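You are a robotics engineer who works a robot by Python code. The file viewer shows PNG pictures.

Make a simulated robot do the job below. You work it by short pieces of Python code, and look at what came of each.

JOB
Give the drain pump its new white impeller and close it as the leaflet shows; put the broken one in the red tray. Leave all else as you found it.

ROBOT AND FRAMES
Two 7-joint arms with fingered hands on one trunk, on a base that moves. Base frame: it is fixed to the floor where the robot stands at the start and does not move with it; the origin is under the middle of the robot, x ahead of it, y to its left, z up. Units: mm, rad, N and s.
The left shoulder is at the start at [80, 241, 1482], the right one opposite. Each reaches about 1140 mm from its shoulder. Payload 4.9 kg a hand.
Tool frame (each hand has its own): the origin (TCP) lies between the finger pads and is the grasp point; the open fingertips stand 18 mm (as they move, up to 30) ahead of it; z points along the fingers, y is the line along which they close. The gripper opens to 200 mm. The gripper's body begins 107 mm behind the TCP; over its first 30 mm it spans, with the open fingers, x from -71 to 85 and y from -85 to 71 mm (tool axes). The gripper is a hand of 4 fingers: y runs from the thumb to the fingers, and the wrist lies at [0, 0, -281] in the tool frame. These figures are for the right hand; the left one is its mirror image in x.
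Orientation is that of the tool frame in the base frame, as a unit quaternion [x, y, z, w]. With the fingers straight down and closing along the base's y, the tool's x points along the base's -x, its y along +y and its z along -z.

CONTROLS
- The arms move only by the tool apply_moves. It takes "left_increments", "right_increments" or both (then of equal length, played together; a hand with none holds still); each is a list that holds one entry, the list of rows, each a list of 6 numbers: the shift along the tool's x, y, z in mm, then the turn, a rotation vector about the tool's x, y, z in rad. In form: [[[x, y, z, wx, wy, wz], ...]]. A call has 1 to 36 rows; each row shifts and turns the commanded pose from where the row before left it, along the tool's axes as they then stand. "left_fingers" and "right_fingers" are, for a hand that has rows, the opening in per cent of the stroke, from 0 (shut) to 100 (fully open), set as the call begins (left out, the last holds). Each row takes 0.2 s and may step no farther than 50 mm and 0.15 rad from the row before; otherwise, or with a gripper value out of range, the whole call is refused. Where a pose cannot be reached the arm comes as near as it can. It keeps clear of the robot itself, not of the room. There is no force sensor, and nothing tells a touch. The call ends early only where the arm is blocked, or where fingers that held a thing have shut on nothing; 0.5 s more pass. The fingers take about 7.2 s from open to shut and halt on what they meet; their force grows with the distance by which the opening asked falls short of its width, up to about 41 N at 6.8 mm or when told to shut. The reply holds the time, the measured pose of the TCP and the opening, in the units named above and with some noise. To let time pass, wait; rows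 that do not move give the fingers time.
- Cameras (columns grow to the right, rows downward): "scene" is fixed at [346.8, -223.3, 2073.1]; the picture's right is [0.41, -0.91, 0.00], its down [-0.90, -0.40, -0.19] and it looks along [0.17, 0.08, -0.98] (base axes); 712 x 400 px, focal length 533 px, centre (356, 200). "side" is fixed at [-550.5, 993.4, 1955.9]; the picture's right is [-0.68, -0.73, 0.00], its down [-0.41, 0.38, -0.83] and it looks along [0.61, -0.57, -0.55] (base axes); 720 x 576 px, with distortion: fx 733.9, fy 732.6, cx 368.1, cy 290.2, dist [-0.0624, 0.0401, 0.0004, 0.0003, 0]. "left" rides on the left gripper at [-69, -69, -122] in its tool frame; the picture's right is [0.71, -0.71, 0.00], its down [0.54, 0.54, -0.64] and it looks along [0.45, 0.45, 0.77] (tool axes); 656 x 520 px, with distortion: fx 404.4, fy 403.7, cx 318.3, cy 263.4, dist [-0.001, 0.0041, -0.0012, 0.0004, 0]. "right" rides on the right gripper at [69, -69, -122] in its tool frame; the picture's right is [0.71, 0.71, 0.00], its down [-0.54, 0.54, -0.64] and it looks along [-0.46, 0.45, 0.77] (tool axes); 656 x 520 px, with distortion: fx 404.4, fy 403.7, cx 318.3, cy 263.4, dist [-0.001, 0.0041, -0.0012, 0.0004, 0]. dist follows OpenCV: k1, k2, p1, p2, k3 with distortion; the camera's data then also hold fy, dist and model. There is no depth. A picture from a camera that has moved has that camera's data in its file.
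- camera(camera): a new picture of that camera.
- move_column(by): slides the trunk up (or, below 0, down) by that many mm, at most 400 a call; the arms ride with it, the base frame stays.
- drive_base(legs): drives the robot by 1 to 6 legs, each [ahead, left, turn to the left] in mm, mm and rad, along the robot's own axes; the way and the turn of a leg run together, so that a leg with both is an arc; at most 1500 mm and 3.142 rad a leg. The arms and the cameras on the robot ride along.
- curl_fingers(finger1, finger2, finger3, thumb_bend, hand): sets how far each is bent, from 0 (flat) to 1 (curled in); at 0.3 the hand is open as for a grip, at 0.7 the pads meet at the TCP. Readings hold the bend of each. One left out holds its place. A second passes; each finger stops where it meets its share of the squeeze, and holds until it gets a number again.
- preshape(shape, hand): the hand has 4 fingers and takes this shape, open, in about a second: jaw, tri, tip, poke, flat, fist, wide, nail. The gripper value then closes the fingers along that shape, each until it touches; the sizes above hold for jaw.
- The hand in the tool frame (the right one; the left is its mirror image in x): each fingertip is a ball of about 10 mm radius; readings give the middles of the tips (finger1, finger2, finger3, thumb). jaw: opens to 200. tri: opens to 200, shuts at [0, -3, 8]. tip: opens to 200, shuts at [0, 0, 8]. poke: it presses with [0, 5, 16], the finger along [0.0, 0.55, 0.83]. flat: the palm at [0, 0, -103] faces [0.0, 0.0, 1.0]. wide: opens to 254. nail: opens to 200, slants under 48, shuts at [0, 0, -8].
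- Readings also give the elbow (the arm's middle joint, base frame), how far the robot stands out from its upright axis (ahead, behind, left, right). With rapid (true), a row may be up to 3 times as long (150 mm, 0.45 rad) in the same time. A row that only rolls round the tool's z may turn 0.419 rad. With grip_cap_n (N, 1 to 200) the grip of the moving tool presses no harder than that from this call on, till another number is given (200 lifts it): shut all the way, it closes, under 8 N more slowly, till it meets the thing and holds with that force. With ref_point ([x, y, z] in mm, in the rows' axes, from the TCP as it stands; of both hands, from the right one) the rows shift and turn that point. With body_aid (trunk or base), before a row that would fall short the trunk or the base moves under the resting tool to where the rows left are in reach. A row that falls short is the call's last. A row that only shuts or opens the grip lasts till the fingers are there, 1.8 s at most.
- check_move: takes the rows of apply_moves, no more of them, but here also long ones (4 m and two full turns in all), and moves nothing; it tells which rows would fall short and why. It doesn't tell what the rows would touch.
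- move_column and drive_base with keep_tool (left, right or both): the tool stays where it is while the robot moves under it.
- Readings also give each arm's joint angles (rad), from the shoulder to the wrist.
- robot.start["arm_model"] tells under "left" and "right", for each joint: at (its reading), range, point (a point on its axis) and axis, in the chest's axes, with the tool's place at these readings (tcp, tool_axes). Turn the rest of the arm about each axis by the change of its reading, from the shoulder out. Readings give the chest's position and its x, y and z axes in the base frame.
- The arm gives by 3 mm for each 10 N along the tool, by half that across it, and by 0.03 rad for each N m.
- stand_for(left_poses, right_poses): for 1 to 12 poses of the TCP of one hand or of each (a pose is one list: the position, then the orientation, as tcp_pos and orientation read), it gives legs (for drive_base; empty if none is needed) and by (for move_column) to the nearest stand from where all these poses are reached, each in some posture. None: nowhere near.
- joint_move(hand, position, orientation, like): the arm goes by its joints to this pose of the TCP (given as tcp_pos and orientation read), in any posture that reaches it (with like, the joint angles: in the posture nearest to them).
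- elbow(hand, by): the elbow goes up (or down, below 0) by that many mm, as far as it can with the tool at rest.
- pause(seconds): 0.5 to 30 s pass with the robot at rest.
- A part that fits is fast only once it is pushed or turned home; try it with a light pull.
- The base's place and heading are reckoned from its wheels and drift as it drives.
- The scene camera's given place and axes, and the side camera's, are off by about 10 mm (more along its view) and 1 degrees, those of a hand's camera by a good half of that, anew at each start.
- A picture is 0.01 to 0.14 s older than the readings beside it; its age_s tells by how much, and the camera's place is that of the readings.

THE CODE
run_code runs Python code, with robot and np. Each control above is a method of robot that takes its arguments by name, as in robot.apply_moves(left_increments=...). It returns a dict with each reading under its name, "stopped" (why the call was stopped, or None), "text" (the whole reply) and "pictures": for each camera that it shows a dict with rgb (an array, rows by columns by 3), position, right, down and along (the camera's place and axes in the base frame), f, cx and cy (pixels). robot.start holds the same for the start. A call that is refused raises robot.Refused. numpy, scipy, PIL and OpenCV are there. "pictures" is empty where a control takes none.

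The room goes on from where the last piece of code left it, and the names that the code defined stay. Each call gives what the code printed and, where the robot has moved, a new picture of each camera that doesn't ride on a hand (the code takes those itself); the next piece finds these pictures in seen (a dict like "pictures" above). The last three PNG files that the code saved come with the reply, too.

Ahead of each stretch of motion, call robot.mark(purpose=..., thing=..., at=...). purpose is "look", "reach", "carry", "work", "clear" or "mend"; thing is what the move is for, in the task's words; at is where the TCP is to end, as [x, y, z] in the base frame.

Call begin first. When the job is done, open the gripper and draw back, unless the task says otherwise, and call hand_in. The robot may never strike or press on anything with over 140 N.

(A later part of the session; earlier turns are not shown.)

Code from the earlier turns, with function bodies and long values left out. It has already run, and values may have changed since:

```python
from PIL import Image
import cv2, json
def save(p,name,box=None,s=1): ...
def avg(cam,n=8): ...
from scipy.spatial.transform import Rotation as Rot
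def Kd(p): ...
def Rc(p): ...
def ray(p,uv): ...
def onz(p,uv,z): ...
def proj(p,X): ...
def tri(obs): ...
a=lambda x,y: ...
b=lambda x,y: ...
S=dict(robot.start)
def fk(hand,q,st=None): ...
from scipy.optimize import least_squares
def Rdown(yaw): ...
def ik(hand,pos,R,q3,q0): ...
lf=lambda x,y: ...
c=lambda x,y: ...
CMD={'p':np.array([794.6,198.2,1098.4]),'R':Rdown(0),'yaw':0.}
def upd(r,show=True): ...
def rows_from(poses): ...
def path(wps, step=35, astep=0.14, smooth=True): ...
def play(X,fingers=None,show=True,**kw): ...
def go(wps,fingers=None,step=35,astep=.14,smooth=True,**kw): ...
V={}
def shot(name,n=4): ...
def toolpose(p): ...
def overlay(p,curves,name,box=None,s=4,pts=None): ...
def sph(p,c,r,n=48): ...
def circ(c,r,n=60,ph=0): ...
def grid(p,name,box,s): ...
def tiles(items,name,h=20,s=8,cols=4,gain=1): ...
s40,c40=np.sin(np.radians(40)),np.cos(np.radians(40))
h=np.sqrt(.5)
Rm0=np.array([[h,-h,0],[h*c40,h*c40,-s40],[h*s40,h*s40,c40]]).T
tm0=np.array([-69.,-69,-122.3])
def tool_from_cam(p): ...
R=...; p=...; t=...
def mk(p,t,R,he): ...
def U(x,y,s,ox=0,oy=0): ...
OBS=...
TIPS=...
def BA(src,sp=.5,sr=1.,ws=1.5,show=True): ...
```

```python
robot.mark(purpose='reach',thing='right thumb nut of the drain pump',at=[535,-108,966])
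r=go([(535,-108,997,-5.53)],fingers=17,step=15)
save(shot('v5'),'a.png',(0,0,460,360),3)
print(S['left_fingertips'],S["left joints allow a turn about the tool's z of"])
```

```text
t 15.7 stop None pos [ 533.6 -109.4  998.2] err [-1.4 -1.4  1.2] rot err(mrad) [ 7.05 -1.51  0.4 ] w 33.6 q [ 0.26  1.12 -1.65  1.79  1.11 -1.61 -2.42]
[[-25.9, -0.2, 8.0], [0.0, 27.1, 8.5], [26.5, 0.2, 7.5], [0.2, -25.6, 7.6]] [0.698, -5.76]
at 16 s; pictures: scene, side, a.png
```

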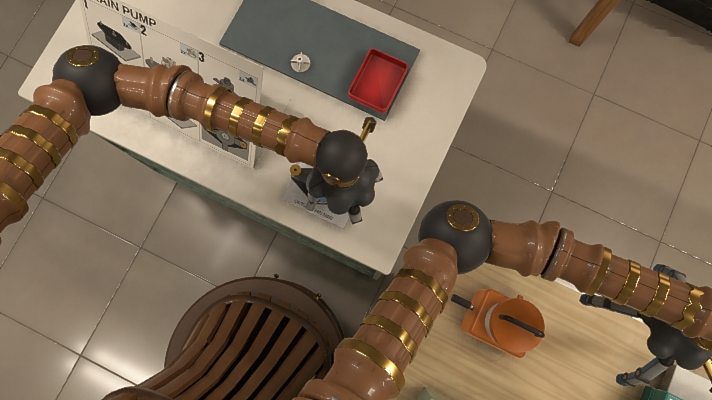

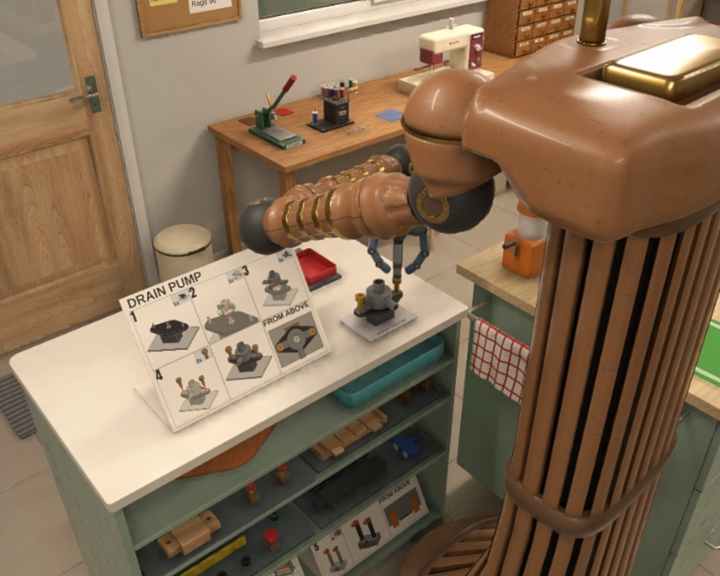

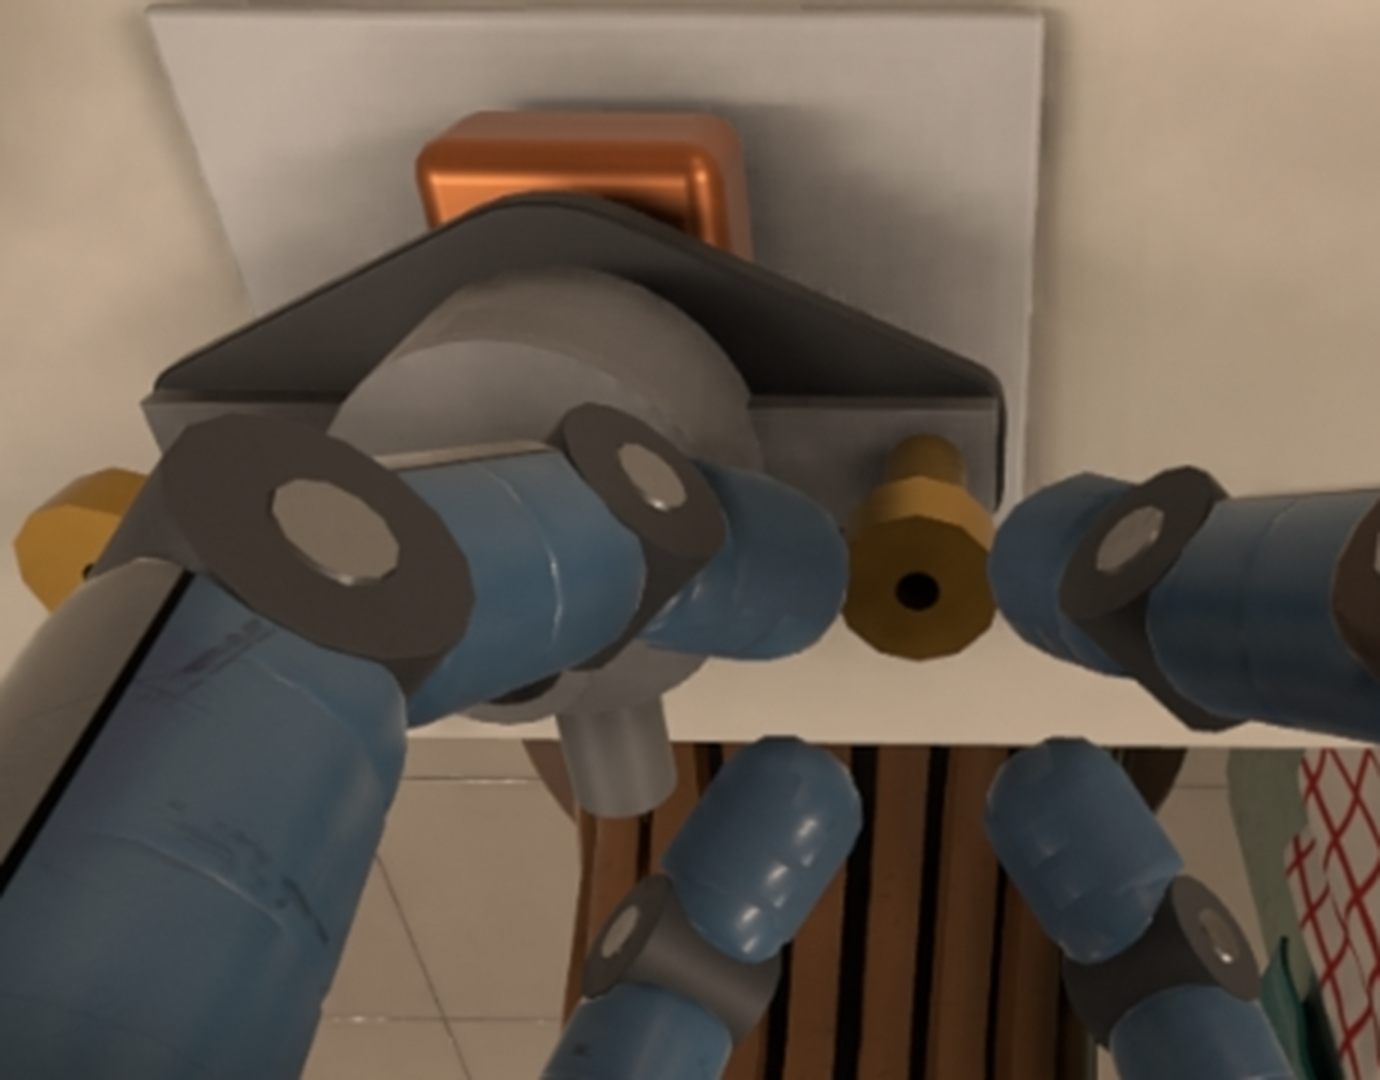

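```python
u3=lambda x,y:U(x,y,4,40);u4=lambda x,y:U(x,y,3.5,20);u5=lambda x,y:U(x,y,3)
OBS['nutR']['v5']=u5(917.5,591.5);OBS['plFR']['v5']=u5(1044,17)
OBS['earR']={'v5':u5(997,408),'v4':u4(1072,632)};OBS['earL']={'v5':u5(142,403),'v4':u4(250,98)}
TIPS+= [([-26.5,0,8],u5(763,576)),([0,26.5,8],u5(789,808)),([26.5,0,8],u5(1058,809)),([0,-26.5,8],u5(1074,564))]
def tool_avg(p):
    t,R=tool_from_cam(p);t2,R2=toolpose(p);return (t+t2)/2,Rot.from_matrix([R,R2]).mean().as_matrix()
BA(toolpose);BA(tool_from_cam);HE,PT,CAMS=BA(tool_avg)
E={'ctop':{'v3':[u3(*x) for x in [(277,352),(295,270),(340,205),(420,160),(500,155),(600,183),(700,255),(765,345),(793,440),(300,490)]],'v4':[u4(*x) for x in [(417,440),(440,378),(500,325),(610,303),(700,323),(790,383),(850,465)]],'v5':[u5(*x) for x in [(345,398),(400,353),(470,341),(540,350),(610,378),(690,677),(560,712),(500,720)]]},
'cbase':{'v3':[u3(*x) for x in [(660,123),(730,168),(790,240),(825,320),(834,385)]],'v4':[u4(*x) for x in [(600,242),(660,235),(740,255),(810,305),(860,375),(879,450)]],'v5':[u5(*x) for x in [(480,282),(560,267),(640,283),(700,325),(740,375)]]},
'inner':{'v3':[u3(*x) for x in [(379,495),(390,455),(425,427),(465,420),(510,433),(548,465)]]},
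'outer':{'v3':[u3(*x) for x in [(385,402),(450,385),(510,397),(565,438),(592,480)]]},
'inbase':{'v3':[u3(*x) for x in [(520,316),(580,333),(630,378),(657,440)]]},
'ntop':{'v3':[u3(*x) for x in [(586,860),(600,910),(650,946),(700,952),(748,925),(756,885)]],'v4':[u4(*x) for x in [(895,770),(920,822),(975,838),(1030,818),(1050,775),(970,711)]],'v5':[u5(*x) for x in [(843,595),(870,643),(920,659),(968,642),(994,595),(915,515)]]},
'nbot':{'v4':[u4(*x) for x in [(975,671),(1020,685),(930,682)]],'v5':[u5(*x) for x in [(918,476),(880,486),(958,485)]]},
'stem':{'v4':[u4(*x) for x in [(985,619),(960,628),(1010,630),(1019,650),(949,650)]],'v5':[u5(*x) for x in [(925,435),(898,445),(952,445),(964,470),(886,470)]]}}
def fitc(keys,x0):
    def f(x):
        r=[]
        for k,(ri,zi) in keys.items():
            for v,us in E[k].items():
                for u in us: r.append(np.linalg.norm(onz(CAMS[v],u,x[zi])[:2]-x[:2])-x[ri])
        return np.array(r)
    r=least_squares(f,x0);print(r.x,r.fun.std());return r.x
cv=fitc({'ctop':(2,3),'cbase':(2,4),'inner':(5,6),'outer':(7,6),'inbase':(7,3)},[537,-48,32,950,915,10,976,14])
nt=fitc({'ntop':(2,3),'nbot':(2,4),'stem':(5,6)},[535,-108,12,962,950,6,920])
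print('nutL',onz(CAMS['v4'],u4(178,302),PT['nutR'][2]))
c0=mk(V['v0'],np.zeros(3),np.eye(3),HE)
# finger caps, by symmetry: finger1 (-x, cap on -y side) and finger3 (+x, cap on -y side)
for ua,ub in [(u5(651,477),u5(1216,936))]:
    o,v=ray(c0,ua);o2,v2=ray(c0,ub);o2=o2*[-1,1,1];v2=v2*[-1,1,1]
    s=np.linalg.lstsq(np.c_[v,-v2],o2-o,rcond=None)[0];print('distal joint',o+s[0]*v,o2+s[1]*v2)
o,v=ray(c0,u5(335,531));print('middle joint',o+v*(-13-o[1])/v[1])
```

```text
cost 16.15908017651044 he [ 6.67  0.02  1.44 -3.36 -0.76  1.94] sd [0.57 0.62 0.8  3.88 2.99 3.44]
tips res [-0.43 -1.21  0.07  1.01  0.63 -0.19  0.75  2.74  0.07 -0.66  1.52 -2.12 -0.17 -1.27  0.53 -0.4  -0.23 -0.89 -0.19  2.5 ]
   v0 [-0.14  0.02  0.07 -0.07  0.17 -0.18]
   v1 [ 0.14 -0.02 -0.07  0.02 -0.17  0.08]
   v3 [-0.38  0.03  0.16  0.11  0.21  0.01]
   v4 [-0.1  -0.29  0.31 -0.4  -0.09 -0.15]
   v5 [ 0.48  0.25 -0.47  0.23  0.03  0.12]
   nutR [ 535.01 -107.88  964.39] [0.72 0.48 1.35]
   plFR [ 592.61 -130.11  868.  ] [0.53 0.87 2.84]
   imp [799.48 135.18 893.24] [0.67 1.1  1.73]
   matNL [768.56 340.03 868.71] [1.1  2.18 3.18]
   g1 [703.24 205.18 862.49] [1.   1.31 2.34]
   g2 [713.36 454.77 864.58] [1.71 3.72 4.06]
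   bFL [726.43 539.24 859.87] [1.94 5.4  4.92]
   earR [ 544.5  -120.43  920.6 ] [0.85 0.63 2.23]
   earL [550.1   22.46 922.52] [0.77 1.11 2.07]
cost 16.454710232319076 he [ 6.78  0.38  0.68  1.12  0.49 -0.58] sd [0.57 0.62 0.8  3.89 3.   3.45]
tips res [ 0.03 -1.44  0.03  0.88  0.38 -0.04  0.73  2.89 -0.3  -0.73  0.94 -1.52  0.18 -1.47  0.52 -0.51 -0.43 -0.79 -0.18  2.59]
   v0 [ 0.14 -0.03  0.09  0.09 -0.    0.28]
   v1 [-0.14  0.03 -0.09 -0.15 -0.01 -0.18]
   v3 [-0.2  -0.13  0.19  0.04  0.14  0.06]
   v4 [-0.31  0.03  0.39 -0.26 -0.06 -0.09]
   v5 [ 0.51  0.1  -0.58  0.16  0.09  0.02]
   nutR [ 534.53 -108.    964.09] [0.72 0.48 1.36]
   plFR [ 592.49 -130.13  866.46] [0.53 0.88 2.89]
   imp [799.78 132.45 896.63] [0.66 1.09 1.73]
   matNL [768.64 335.97 871.31] [1.09 2.16 3.17]
   g1 [704.02 201.73 865.43] [0.99 1.3  2.33]
   g2 [713.5  449.89 866.58] [1.7  3.69 4.05]
   bFL [726.32 533.84 861.61] [1.93 5.35 4.92]
   earR [ 544.07 -120.54  919.8 ] [0.86 0.63 2.27]
   earL [549.05  23.31 921.42] [0.77 1.13 2.1 ]
cost 15.701226744582165 he [ 6.73  0.2   1.06 -1.11 -0.14  0.68] sd [0.57 0.62 0.8  3.89 3.   3.44]
tips res [-0.2  -1.33  0.05  0.95  0.51 -0.12  0.74  2.81 -0.11 -0.69  1.23 -1.82  0.   -1.37  0.52 -0.45 -0.33 -0.84 -0.18  2.55]
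   v0 [-0.   -0.    0.08  0.01  0.08  0.05]
   v1 [ 0.    0.   -0.08 -0.07 -0.09 -0.05]
   v3 [-0.29 -0.05  0.18  0.08  0.18  0.04]
   v4 [-0.2  -0.13  0.35 -0.33 -0.08 -0.12]
   v5 [ 0.5   0.18 -0.53  0.2   0.06  0.07]
   nutR [ 534.77 -107.94  964.24] [0.72 0.48 1.36]
   plFR [ 592.55 -130.12  867.24] [0.53 0.87 2.87]
   imp [799.64 133.81 894.93] [0.67 1.09 1.73]
   matNL [768.6  338.   870.01] [1.09 2.17 3.18]
   g1 [703.63 203.45 863.96] [1.   1.3  2.33]
   g2 [713.43 452.33 865.57] [1.7  3.71 4.06]
   bFL [726.37 536.55 860.73] [1.94 5.37 4.92]
   earR [ 544.29 -120.48  920.2 ] [0.86 0.63 2.25]
   earL [549.58  22.88 921.98] [0.77 1.12 2.08]
[537.28 -48.47  32.05 953.52 919.89  11.23 978.45  14.98] 0.5425685253949757
[ 535.1  -108.03   11.87  964.37  952.25    6.44  925.17] 0.3197074361170482
nutL [539.43  11.33 964.24]
distal joint [-45.96  -9.97  -9.84] [-45.95  -9.34 -10.17]
middle joint [-64.15 -13.   -49.28]
at 16 s; pictures: none, as the robot has not moved
```

```python
r=upd(robot.preshape(shape='tip',hand='left'));print(S['left_fingertips'],S['left_bend'])
def hold(n=1,fingers=None,**kw): return play([np.r_[CMD['p'],CMD['yaw']]]*n,fingers,**kw)
r=hold(1,16);print(S['left_fingertips'],S['left_bend'])
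save(shot('tmp'),'a.png',None,1.5)
```

```text
t 16.6 stop None pos [ 533.7 -109.5  998.6] err [-1.3 -1.5  1.6] rot err(mrad) [ 4.46 -0.39  4.86] w 190.6 q [ 0.26  1.12 -1.64  1.79  1.11 -1.61 -2.41]
[[-142.0, 0.5, -11.2], [0.5, 108.0, 8.4], [143.3, 0.2, -11.7], [0.4, -110.5, 9.1]] [0.0, 0.31, 0.0, 0.32]
t 20.0 stop None pos [ 533.7 -109.5  998.6] err [-1.3 -1.5  1.6] rot err(mrad) [ 4.46 -0.39  4.86] w 30.5 q [ 0.26  1.12 -1.64  1.79  1.11 -1.61 -2.41]
[[-138.3, -0.8, -5.9], [0.1, 5.3, -3.1], [141.6, -0.3, -8.7], [-0.5, -13.1, 0.8]] [0.0, 0.75, 0.0, 0.65]
at 20 s; pictures: scene, side, a.png
```

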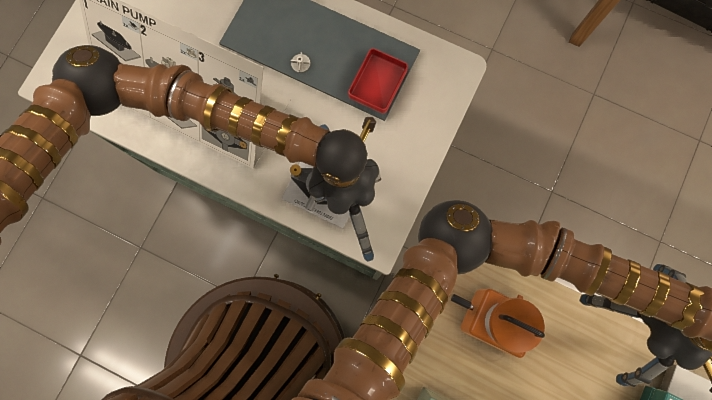

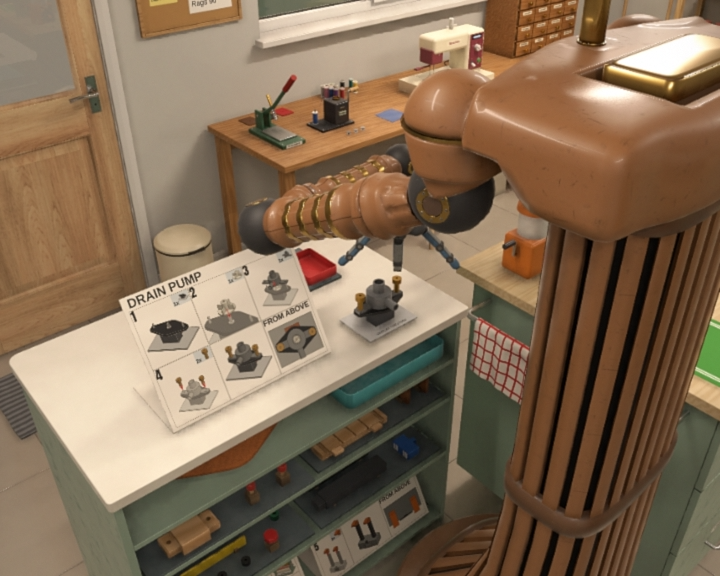

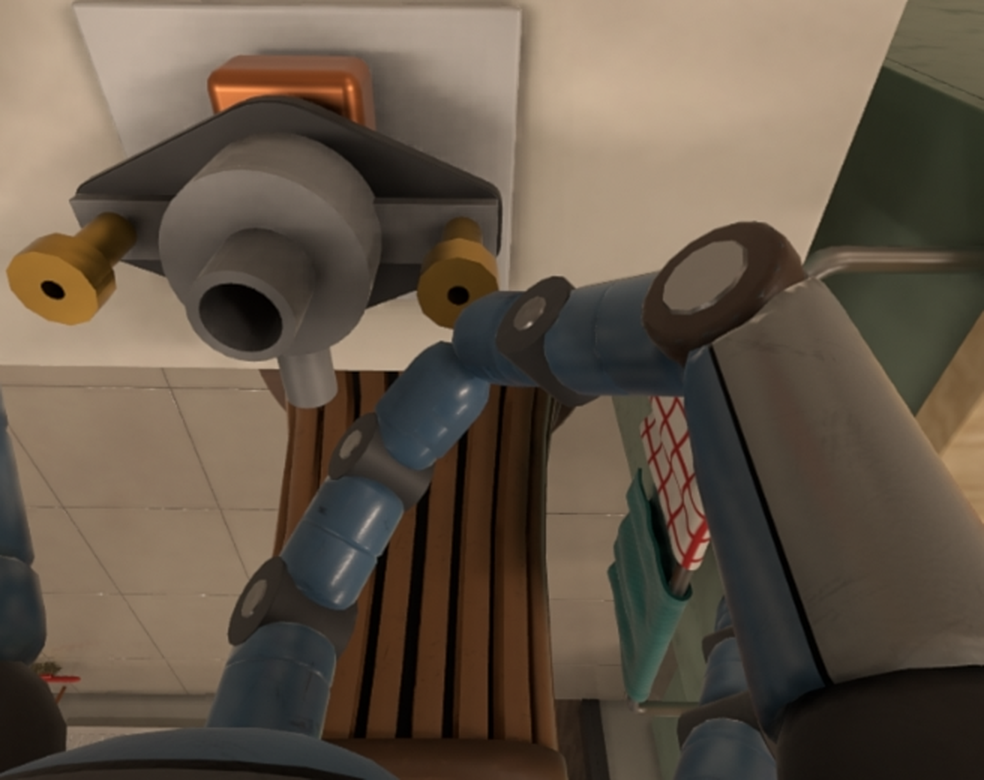

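```python
V['v6']=V['tmp']
for i in range(2):
    upd(robot.pause(seconds=.5));print(S['left_fingertips'],S['left_bend'])
save(shot('tmp'),'a.png',None,1.5)
```

```text
t 20.5 stop None pos [ 533.7 -109.5  998.6] err [-1.3 -1.5  1.6] rot err(mrad) [ 4.46 -0.39  4.86] w 32.4 q [ 0.26  1.12 -1.64  1.79  1.11 -1.61 -2.41]
[[-137.2, 0.6, -5.3], [0.1, 24.7, 7.7], [144.9, 0.1, -12.8], [-0.2, -24.8, 7.9]] [0.05, 0.64, 0.0, 0.63]
t 21.0 stop None pos [ 533.7 -109.5  998.6] err [-1.3 -1.5  1.6] rot err(mrad) [ 7.05 -1.51  4.86] w 32.7 q [ 0.26  1.12 -1.64  1.79  1.11 -1.61 -2.41]
[[-143.4, 0.0, -11.9], [0.1, 24.7, 7.7], [144.9, 0.1, -12.8], [-0.7, -25.1, 8.0]] [0.0, 0.64, 0.0, 0.63]
at 21 s; pictures: scene, side, a.png
```

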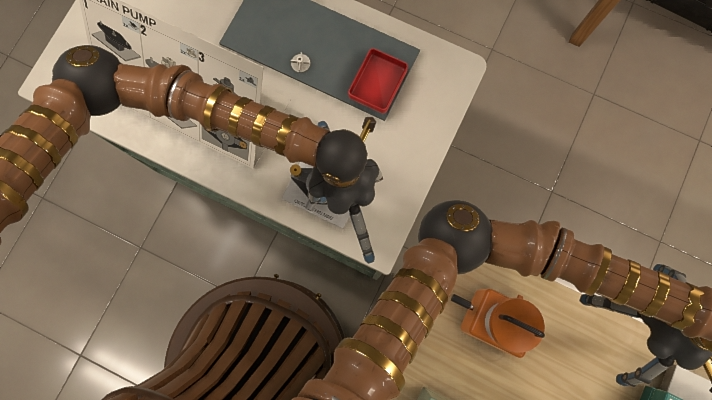

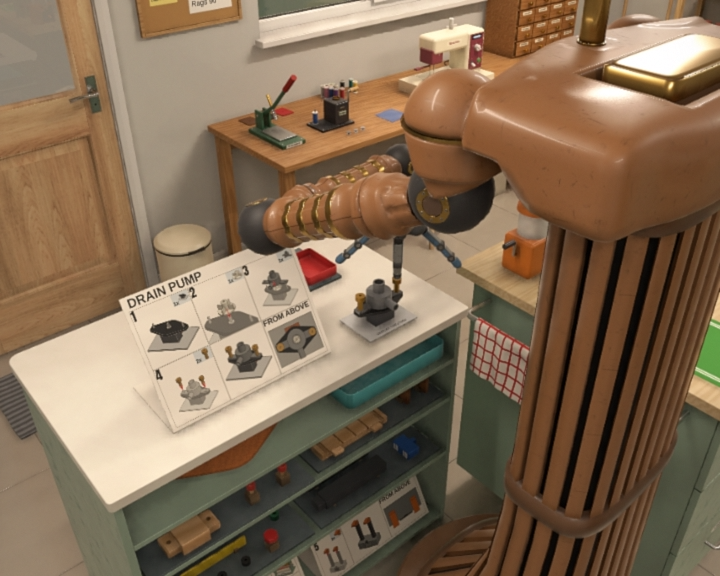

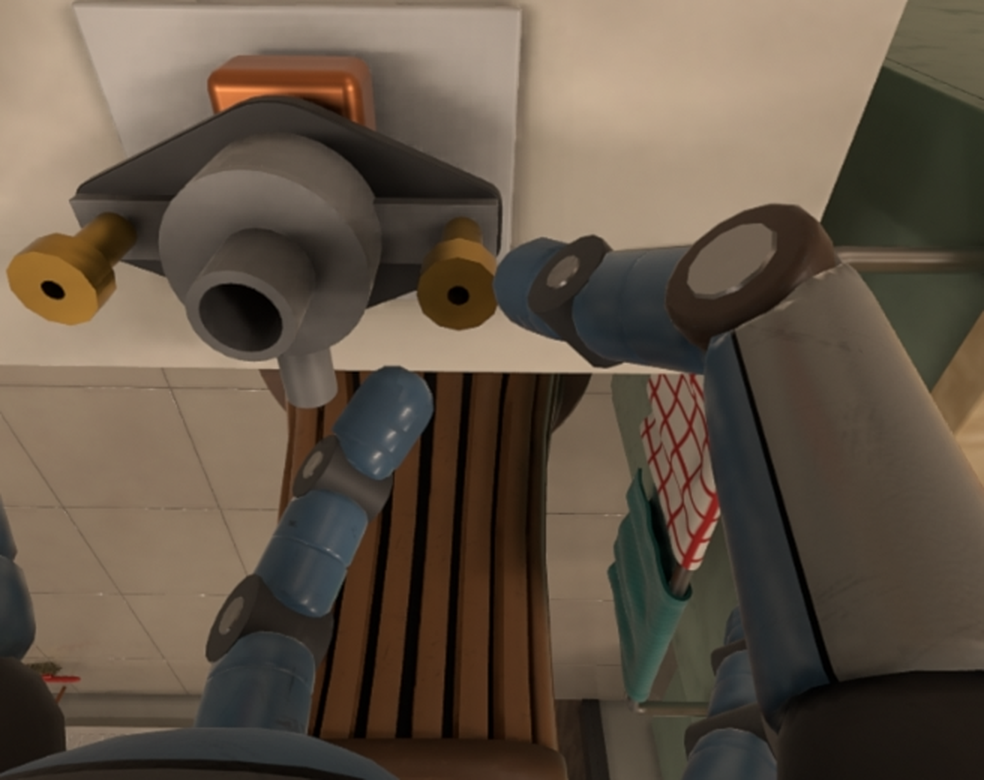

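```python
from scipy import ndimage as ndi
def hole(p,uv,rad=14):
    g=p['rgb'][...,0].astype(float);x0,y0=int(round(uv[0])),int(round(uv[1]))
    w=g[y0-rad:y0+rad+1,x0-rad:x0+rad+1];sm=ndi.gaussian_filter(w,2);iy,ix=np.unravel_index(sm.argmin(),sm.shape)
    x0+=ix-rad;y0+=iy-rad;rad=16
    for _ in range(2):
        w=g[y0-rad:y0+rad+1,x0-rad:x0+rad+1];lo=ndi.gaussian_filter(w,1)[rad,rad];hi=np.median(w)
        lab,_n=ndi.label(w<(lo+hi)/2);m=ndi.binary_dilation(lab==lab[rad,rad],iterations=2)
        W=np.clip(((hi-w)/(hi-lo)-.25)*2,0,1)*m;cy,cx=ndi.center_of_mass(W);u=np.array([x0-rad+cx,y0-rad+cy]);x0,y0=int(round(u[0])),int(round(u[1]))
    return u
u6=lambda x,y:U(x,y,1.5)
V['v6']=V['tmp']
for v in ['v3','v4','v5']: OBS['nutR'][v]=hole(V[v],OBS['nutR'][v])
OBS['nutR']['v6']=hole(V['v6'],u6(457,295));OBS['nutL']={'v6':hole(V['v6'],u6(52,290)),'v4':hole(V['v4'],u4(178,302))}
print(OBS['nutR'],OBS['nutL'])
HE,PT,CAMS=BA(tool_avg)
E['inner']['v6']=[u6(*x) for x in [(199,310),(235,283),(282,320),(246,351)]]
E['ctop']['v6']=[u6(*x) for x in [(160,238),(244,169),(310,187),(335,343),(185,318)]]
cv=fitc({'ctop':(2,3),'cbase':(2,4),'inner':(5,6),'outer':(7,6),'inbase':(7,3)},cv)
nt=fitc({'ntop':(2,3),'nbot':(2,4),'stem':(5,6)},nt)
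def pumpcurves():
    C=[circ([*cv[:2],cv[3]],cv[2]),circ([*cv[:2],cv[4]],cv[2]),circ([*cv[:2],cv[6]],cv[5]),circ([*cv[:2],cv[6]],cv[7])]
    for k in ['nutR','nutL']: C+=[circ(PT[k],12),circ(PT[k]-[0,0,12],12),circ(PT[k]-[0,0,41],6.5)]
    return C
overlay(CAMS['v6'],pumpcurves(),'a.png',(0,50,360,280),3.5)
robot.mark(purpose='reach',thing='right thumb nut of the drain pump',at=[535,-108,967])
go([(535.8,-107.2,966,-5.53)],step=9)
p=shot('g1');save(p,'b.png',(150,100,470,380),3);print(S['left_fingertips'])
def camT(p): return mk(p,np.zeros(3),np.eye(3),HE)
def camW(p): return mk(p,*tool_avg(p),HE)
u=hole(p,proj(camW(p),PT['nutR'])[0]);print(u,proj(camW(p),PT['nutR']))
t,R=tool_avg(p);print(R.T@(onz(camW(p),u,PT['nutR'][2])-t))
```

```text
{'v3': array([207.03, 220.79]), 'v4': array([297.2, 221.6]), 'v5': array([305.32, 196.58]), 'v6': array([305.09, 196.53])} {'v6': array([ 34.79, 192.91]), 'v4': array([70.47, 85.99])}
cost 16.243956554711403 he [ 6.67  0.13  1.09 -1.59 -0.2   0.61] sd [0.57 0.6  0.79 3.72 2.96 3.39]
tips res [-0.18 -1.28  0.07  0.94  0.51 -0.12  0.75  2.87 -0.06 -0.76  1.2  -1.86  0.02 -1.33  0.54 -0.46 -0.33 -0.84 -0.18  2.59]
   v0 [ 0.01 -0.01  0.08  0.01  0.08  0.06]
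   v1 [-0.01  0.01 -0.08 -0.07 -0.08 -0.06]
   v3 [-0.37 -0.    0.21  0.08  0.17  0.02]
   v4 [-0.16 -0.24  0.32 -0.36 -0.04 -0.12]
   v5 [ 0.48 -0.02 -0.52  0.13  0.05  0.01]
   v6 [ 0.05  0.26 -0.01  0.08 -0.01  0.07]
   nutR [ 534.56 -108.12  963.87] [0.64 0.37 1.21]
   plFR [ 592.45 -130.34  866.87] [0.5  0.78 2.68]
   imp [799.63 133.88 895.01] [0.66 1.06 1.73]
   matNL [768.61 337.96 870.27] [1.09 2.17 3.13]
   g1 [703.64 203.51 864.1 ] [0.99 1.28 2.33]
   g2 [713.47 452.22 865.92] [1.7 3.7 4. ]
   bFL [726.42 536.33 861.16] [1.94 5.36 4.84]
   earR [ 544.17 -120.68  919.97] [0.81 0.54 2.12]
   earL [549.52  22.8  921.83] [0.73 1.09 1.94]
   nutL [538.83  11.48 963.2 ] [0.79 0.92 1.48]
[537.08 -48.55  32.13 953.17 919.59  11.21 978.02  14.97] 0.5995821515007379
[ 534.91 -108.23   11.89  964.08  951.91    6.45  924.8 ] 0.31395143795620795
t 22.4 stop None pos [ 535.8 -106.   966.7] err [0.  1.2 0.7] rot err(mrad) [ 8.91 -0.78  2.26] w 32.7 q [ 0.27  1.09 -1.68  1.76  1.08 -1.57 -2.44]
[[-144.2, -0.1, -11.1], [0.1, 24.7, 7.7], [144.9, 0.1, -12.8], [-0.7, -25.1, 8.0]]
[307.86 240.14] [[310.85 242.95]]
[ 0.46 -0.39  2.9 ]
at 22 s; pictures: scene, side, a.png, b.png
```

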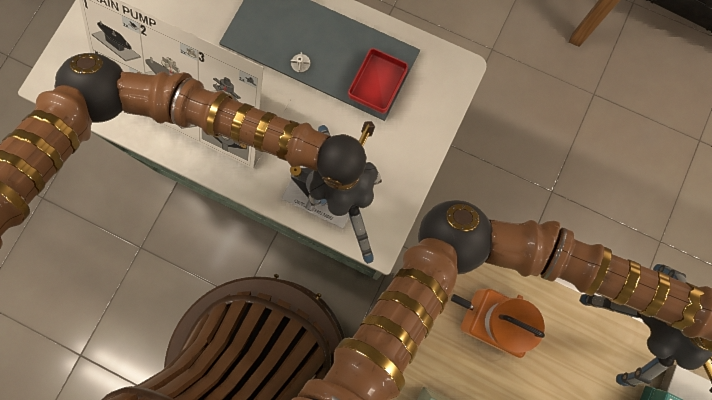

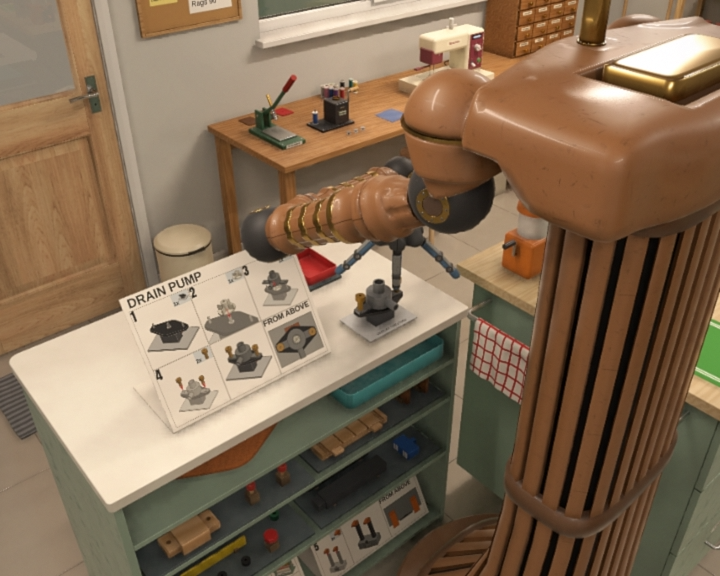

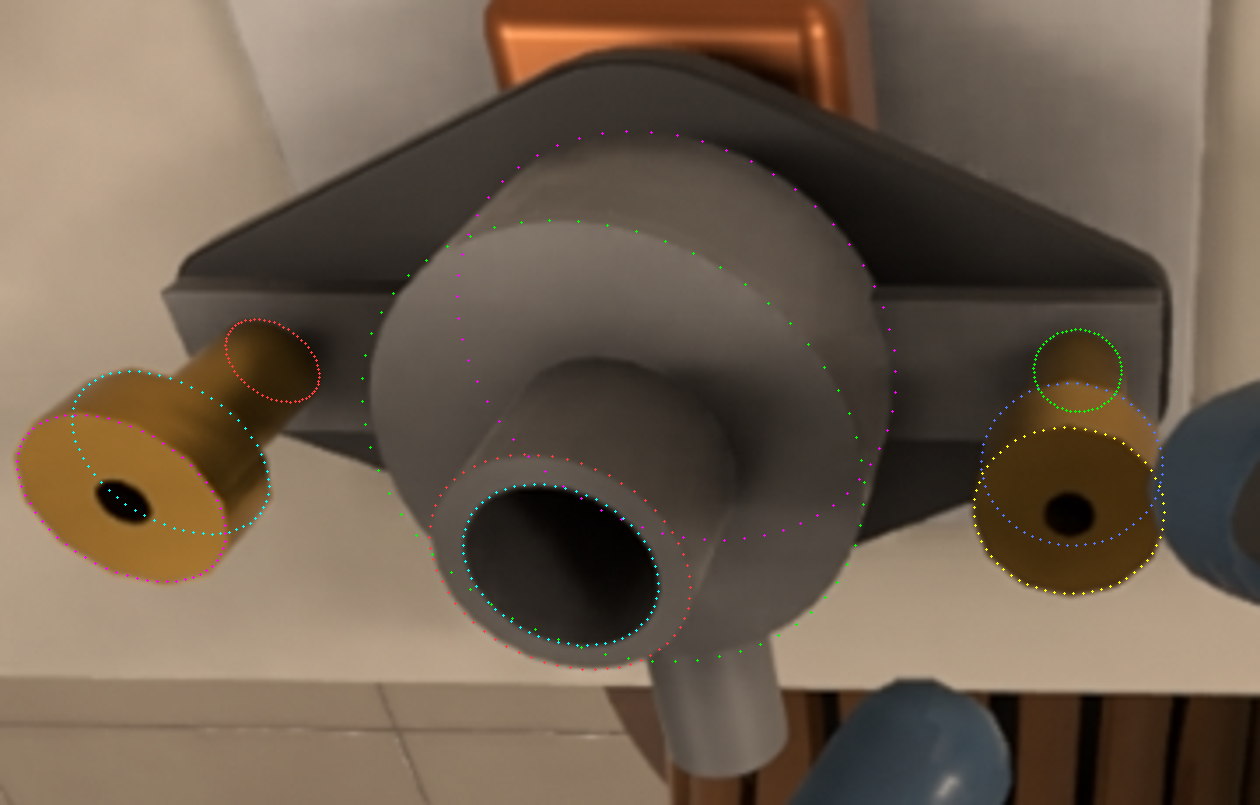

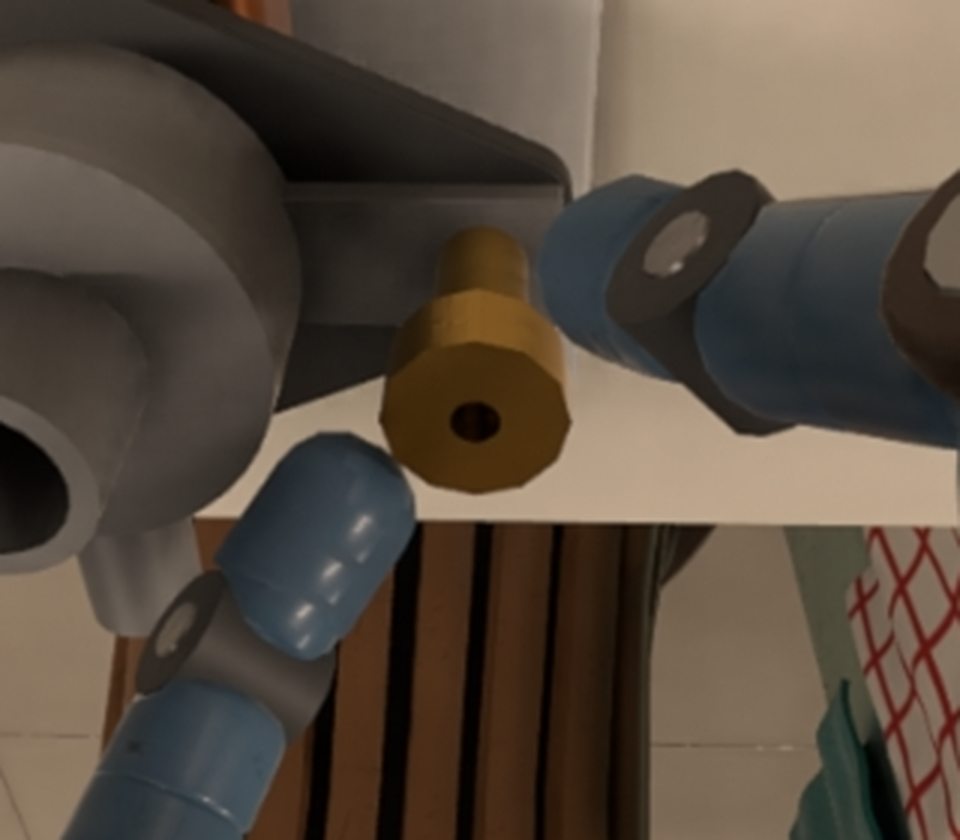

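```python
robot.mark(purpose='work',thing='right thumb nut: unscrew',at=[535,-108,967])
hold(1,0,grip_cap_n=20);print(S['left_fingertips'],S['left_bend'])
p=shot('g2');save(p,'b.png',(150,100,470,380),3)
```

```text
t 23.9 stop None pos [ 533.9 -107.   967.3] err [-1.9  0.2  1.3] rot err(mrad) [6.32 0.35 4.86] w 22.3 q [ 0.27  1.09 -1.68  1.76  1.07 -1.57 -2.44]
[[-128.8, 0.1, 0.6], [0.6, 19.3, 7.1], [129.0, 0.5, -1.1], [-0.1, -18.7, 7.1]] [0.17, 0.67, 0.16, 0.65]
at 24 s; pictures: scene, side, b.png
```

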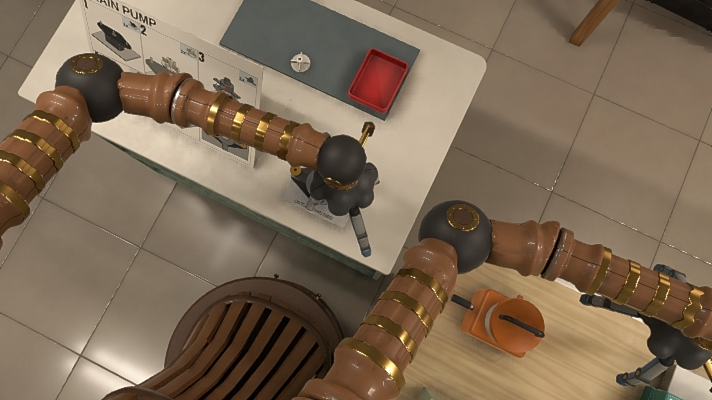

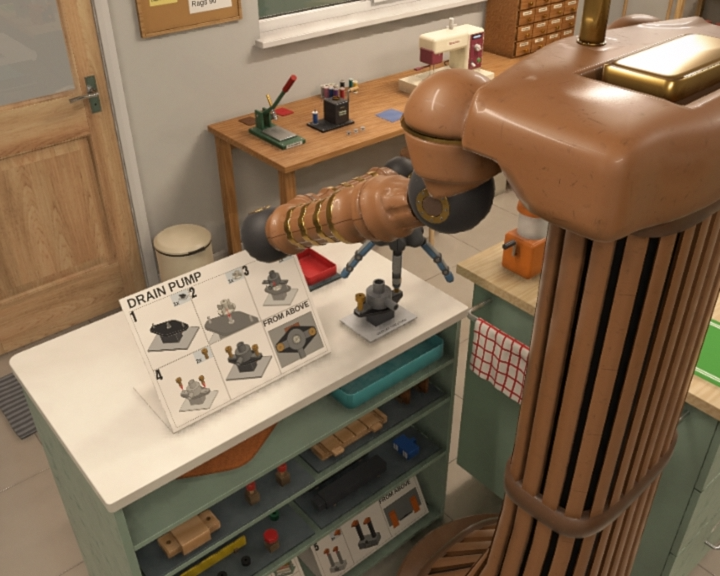

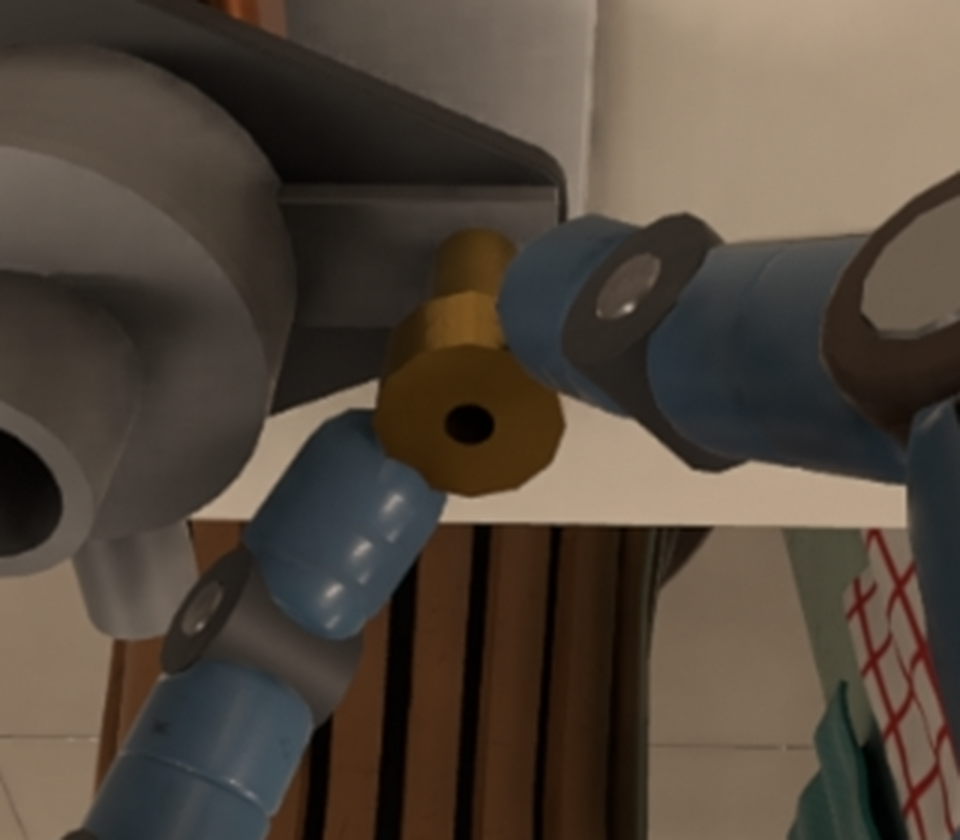

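```python
def tips(): print('   tips',S['left_fingertips'],S['left_bend'],S['left_shape'])
r=upd(robot.curl_fingers(finger1=0,finger3=0,hand='left'));tips()
p=shot('g3');save(p,'b.png',None,1.5)
```

```text
t 24.8 stop None pos [ 533.9 -107.   967.3] err [-1.9  0.2  1.3] rot err(mrad) [6.32 0.35 4.86] w 123.6 q [ 0.27  1.09 -1.68  1.76  1.07 -1.57 -2.44]
   tips [[-136.2, 0.0, -7.2], [0.6, 19.3, 7.1], [139.1, 0.7, -9.6], [-0.1, -18.7, 7.1]] [0.12, 0.67, 0.09, 0.65] fingers
at 25 s; pictures: scene, side, b.png
```

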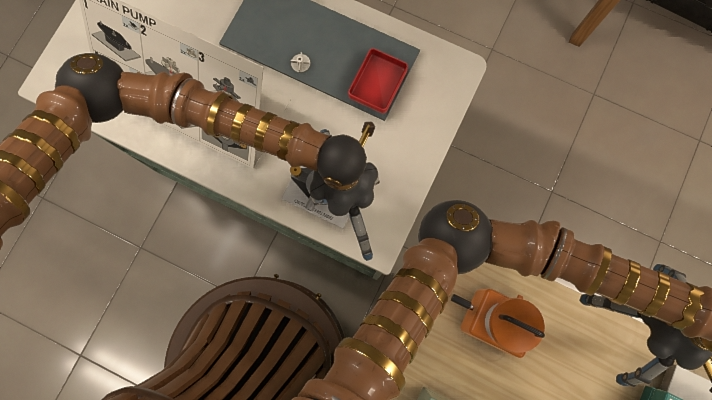

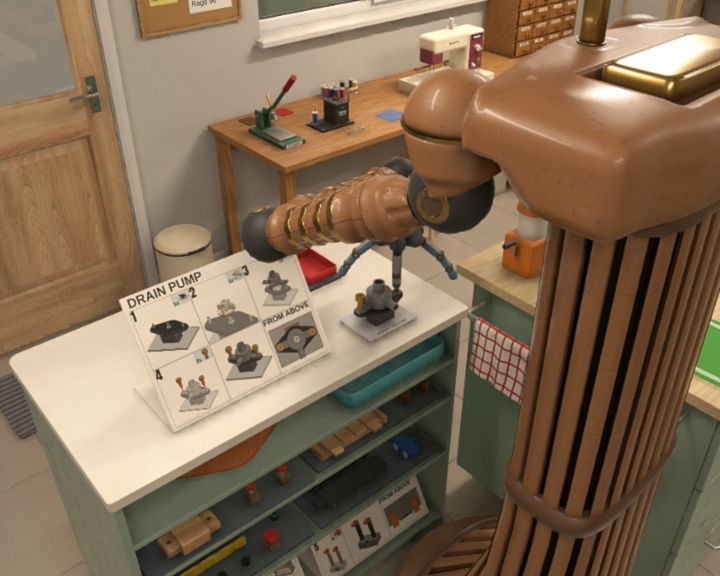

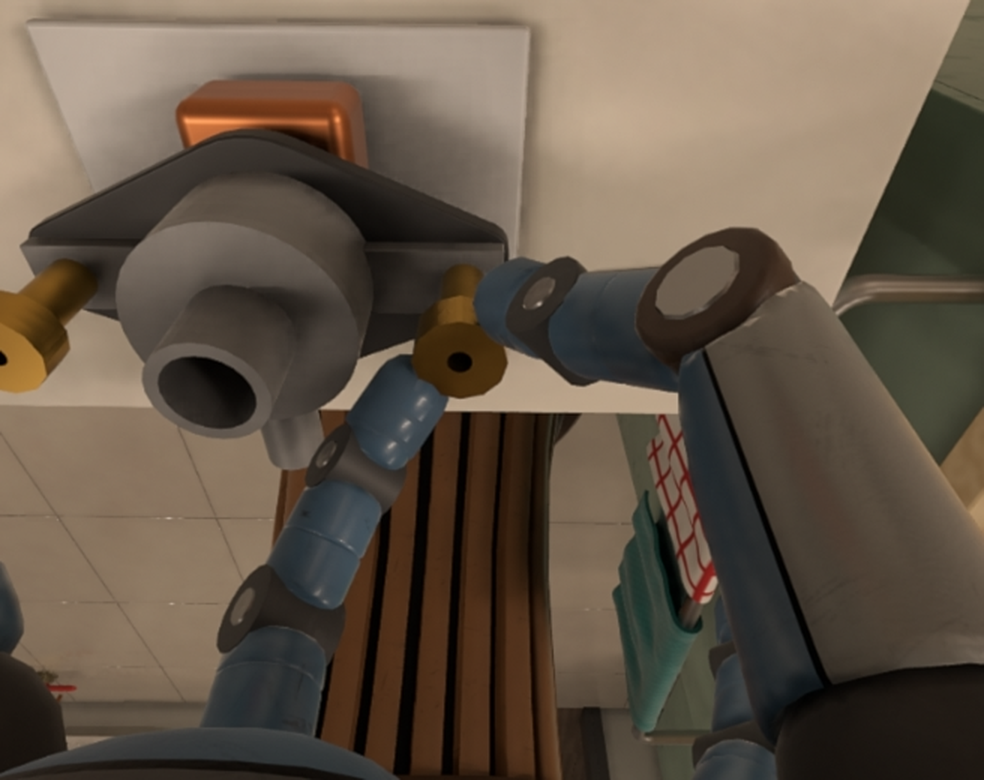

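```python
go([(535.3,-107.4,966.6,-5.0)],astep=.12);tips()
p=shot('g4');overlay(camW(p),pumpcurves(),'a.png',(0,0,480,380),2.5)
```

```text
t 26.4 stop None pos [ 535.8 -107.3  967.2] err [0.5 0.1 0.6] rot err(mrad) [-0.41 -2.8   1.02] w 124.7 q [ 0.27  1.01 -1.61  1.76  1.   -1.64 -1.95]
   tips [[-137.9, -0.1, -7.6], [-4.1, 18.8, 5.7], [139.6, 0.7, -9.9], [-0.6, -17.8, 6.8]] [0.11, 0.67, 0.05, 0.65] fingers
at 26 s; pictures: scene, side, a.png
```

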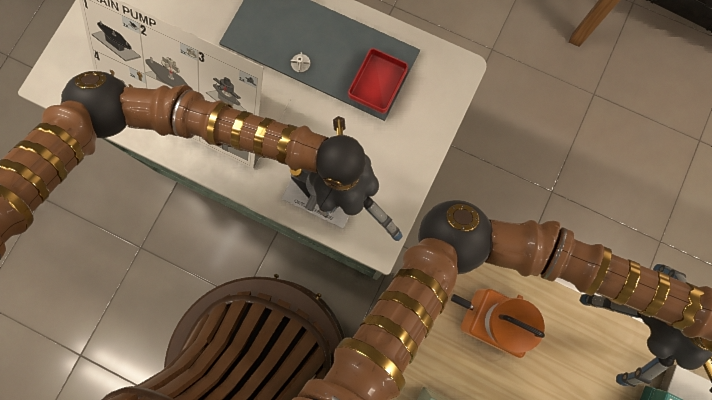

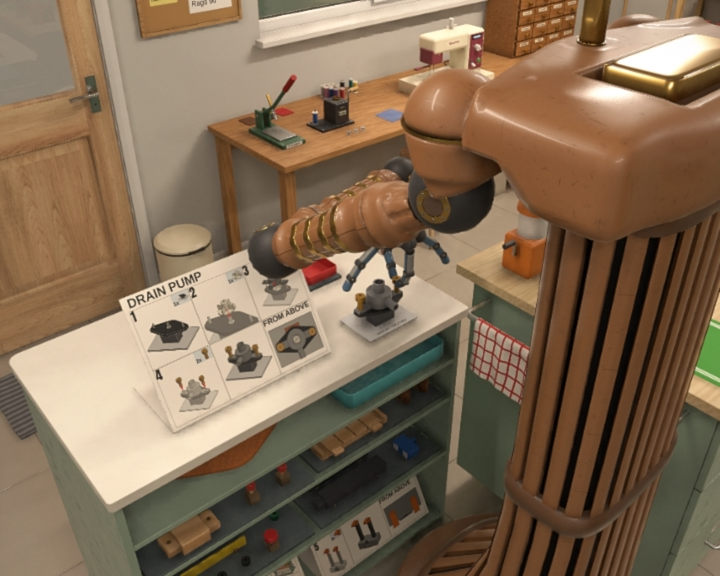

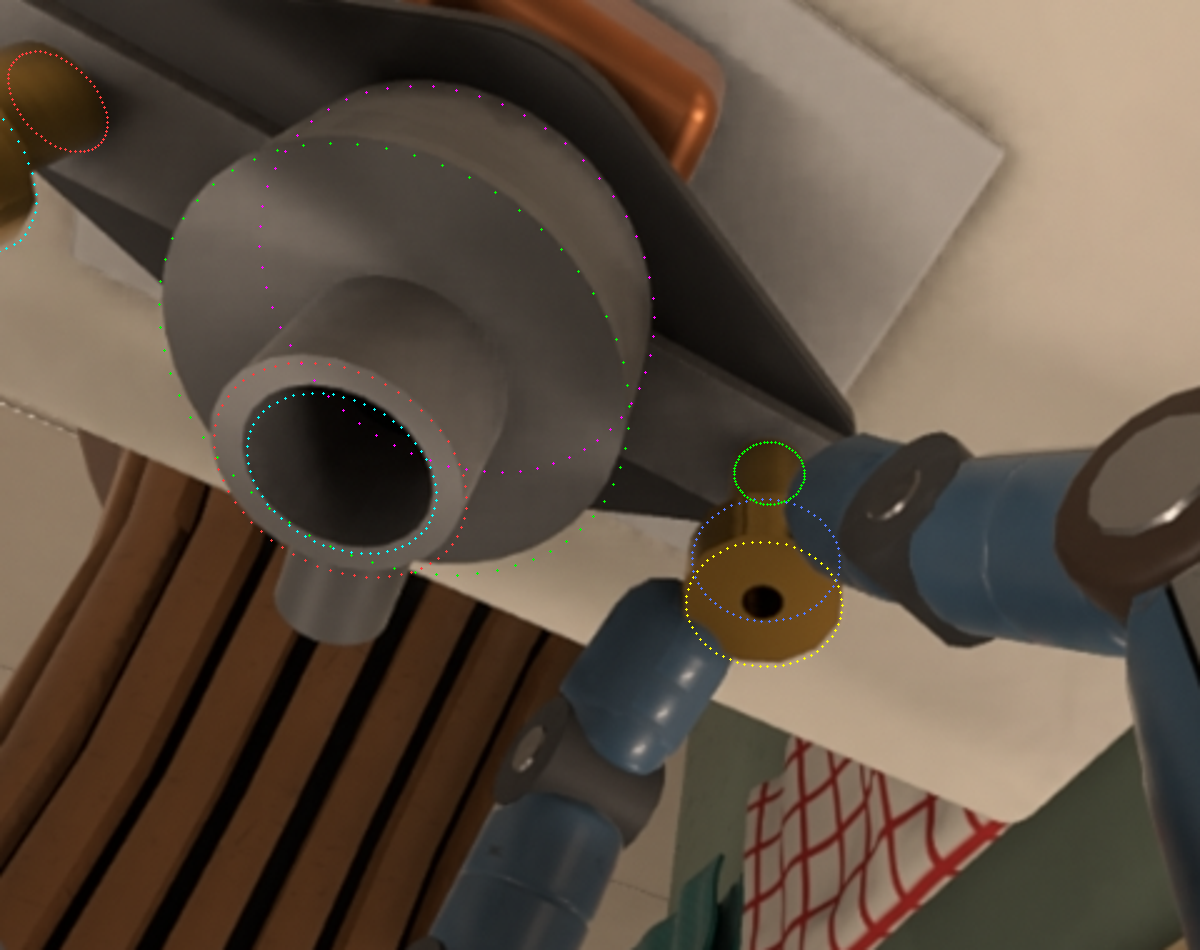

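```python
def rectify(c,ctr,half=20,res=.1,yaw=0):
    n=int(2*half/res);g=(np.arange(n)+.5)*res-half;A,B=np.meshgrid(g,g)
    # picture up = +x, left = +y
    X=np.c_[ctr[0]-B.ravel(),ctr[1]-A.ravel(),np.full(n*n,ctr[2])]
    K,d=Kd(c);Y=(X-c['position'])@Rc(c);x=Y[:,0]/Y[:,2];y=Y[:,1]/Y[:,2];r2=x*x+y*y;k=1+d[0]*r2+d[1]*r2*r2
    u=K[0,0]*(x*k+2*d[2]*x*y+d[3]*(r2+2*x*x))+K[0,2];v=K[1,1]*(y*k+d[2]*(r2+2*y*y)+2*d[3]*x*y)+K[1,2]
    return cv2.remap(c['rgb'],u.reshape(n,n).astype(np.float32),v.reshape(n,n).astype(np.float32),cv2.INTER_CUBIC)
def nutview(p,X,gain=1.8):
    c=camW(p);u=hole(p,proj(c,X)[0]);ctr=onz(c,u,X[2]);im=rectify(c,ctr,18,.1)
    f=im.astype(float);yel=(f[...,0]-f[...,2])/(f.sum(2)+20)
    th=np.radians(np.arange(0,360,1.));rr=np.arange(10.5,13.5,.05)
    I=180-.5-10*np.outer(np.cos(th),rr);J=180-.5-10*np.outer(np.sin(th),rr)
    pr=np.stack([ndi.map_coordinates(ndi.gaussian_filter(f[...,i],1.5),[I,J],order=1) for i in range(3)],-1)
    gr=np.linalg.norm(np.gradient(pr,axis=1),axis=2);w=gr.max(1);g2=np.clip(gr-.6*w[:,None],0,None);re=(g2*rr).sum(1)/g2.sum(1)
    A=np.c_[np.ones(360),np.cos(th),np.sin(th),np.cos(12*th),np.sin(12*th)];W=np.minimum(w,np.percentile(w,60))
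    for _ in range(8):
        x=np.linalg.lstsq(A*W[:,None],re*W,rcond=None)[0];e=re-A@x;W=np.minimum(w,np.percentile(w,60))/(1+(e/.2)**2)
    t,R=c['T'];print('   nut uv',u,'tool',R.T@(ctr-t),'r %.2f'%x[0],'vertex deg %.1f'%(np.degrees(np.arctan2(x[4],x[3]))/12),'amp %.2f'%np.hypot(x[3],x[4]))
    return np.clip(f*gain,0,255).astype(np.uint8)
Image.fromarray(np.hstack([nutview(V[k],PT['nutR']) for k in ['v6','g1','g3','g4']])).save('a.png')
```

```text
nut uv [305.09 196.53] tool [-1.11  0.63 34.52] r 12.11 vertex deg -2.4 amp 0.14
   nut uv [307.86 240.14] tool [ 0.46 -0.39  2.9 ] r 12.07 vertex deg -2.2 amp 0.16
   nut uv [306.05 240.93] tool [0.37 0.52 3.16] r 12.26 vertex deg -2.1 amp 0.16
   nut uv [304.56 240.38] tool [-0.28  0.67  3.04] r 12.18 vertex deg 10.5 amp 0.15
at 26 s; pictures: a.png
```

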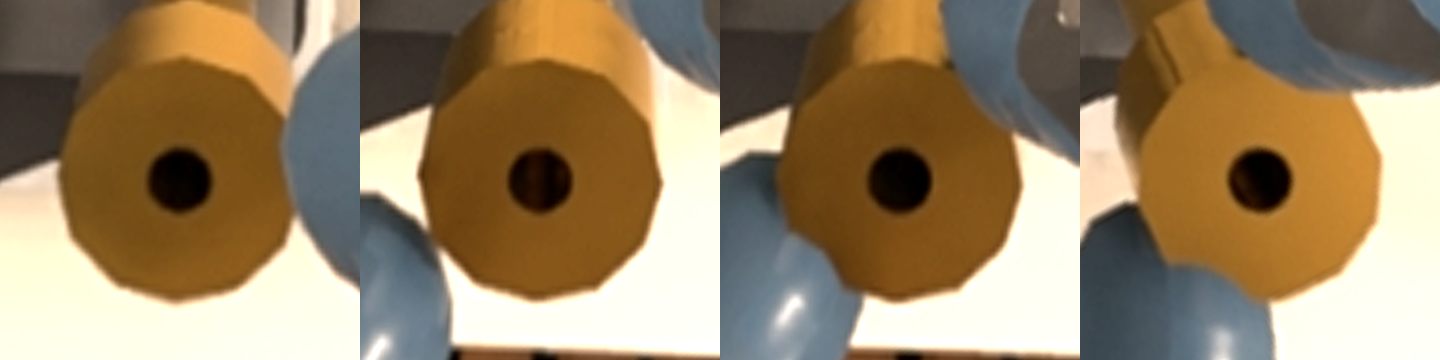

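```python
def roll(y,astep=.3,**kw): return go([(*CMD['p'],y)],astep=astep,**kw)
roll(-3.75,.22);tips()
p=shot('g5');overlay(camW(p),pumpcurves(),'a.png',(100,0,580,380),2.5)
Image.fromarray(nutview(p,PT['nutR'])).save('b.png')
```

```text
t 28.0 stop None pos [ 535.9 -107.4  966. ] err [ 0.6  0.  -0.6] rot err(mrad) [-3.22  3.11  3.47] w 124.7 q [ 0.26  0.81 -1.42  1.76  0.83 -1.8  -0.84]
   tips [[-137.9, -0.1, -7.6], [-3.7, 19.1, 7.3], [139.6, 0.7, -9.9], [-0.6, -17.8, 6.8]] [0.11, 0.67, 0.05, 0.65] fingers
   nut uv [305.08 241.7 ] tool [-0.05  0.59  2.35] r 12.22 vertex deg -8.1 amp 0.18
at 28 s; pictures: scene, side, a.png, b.png
```

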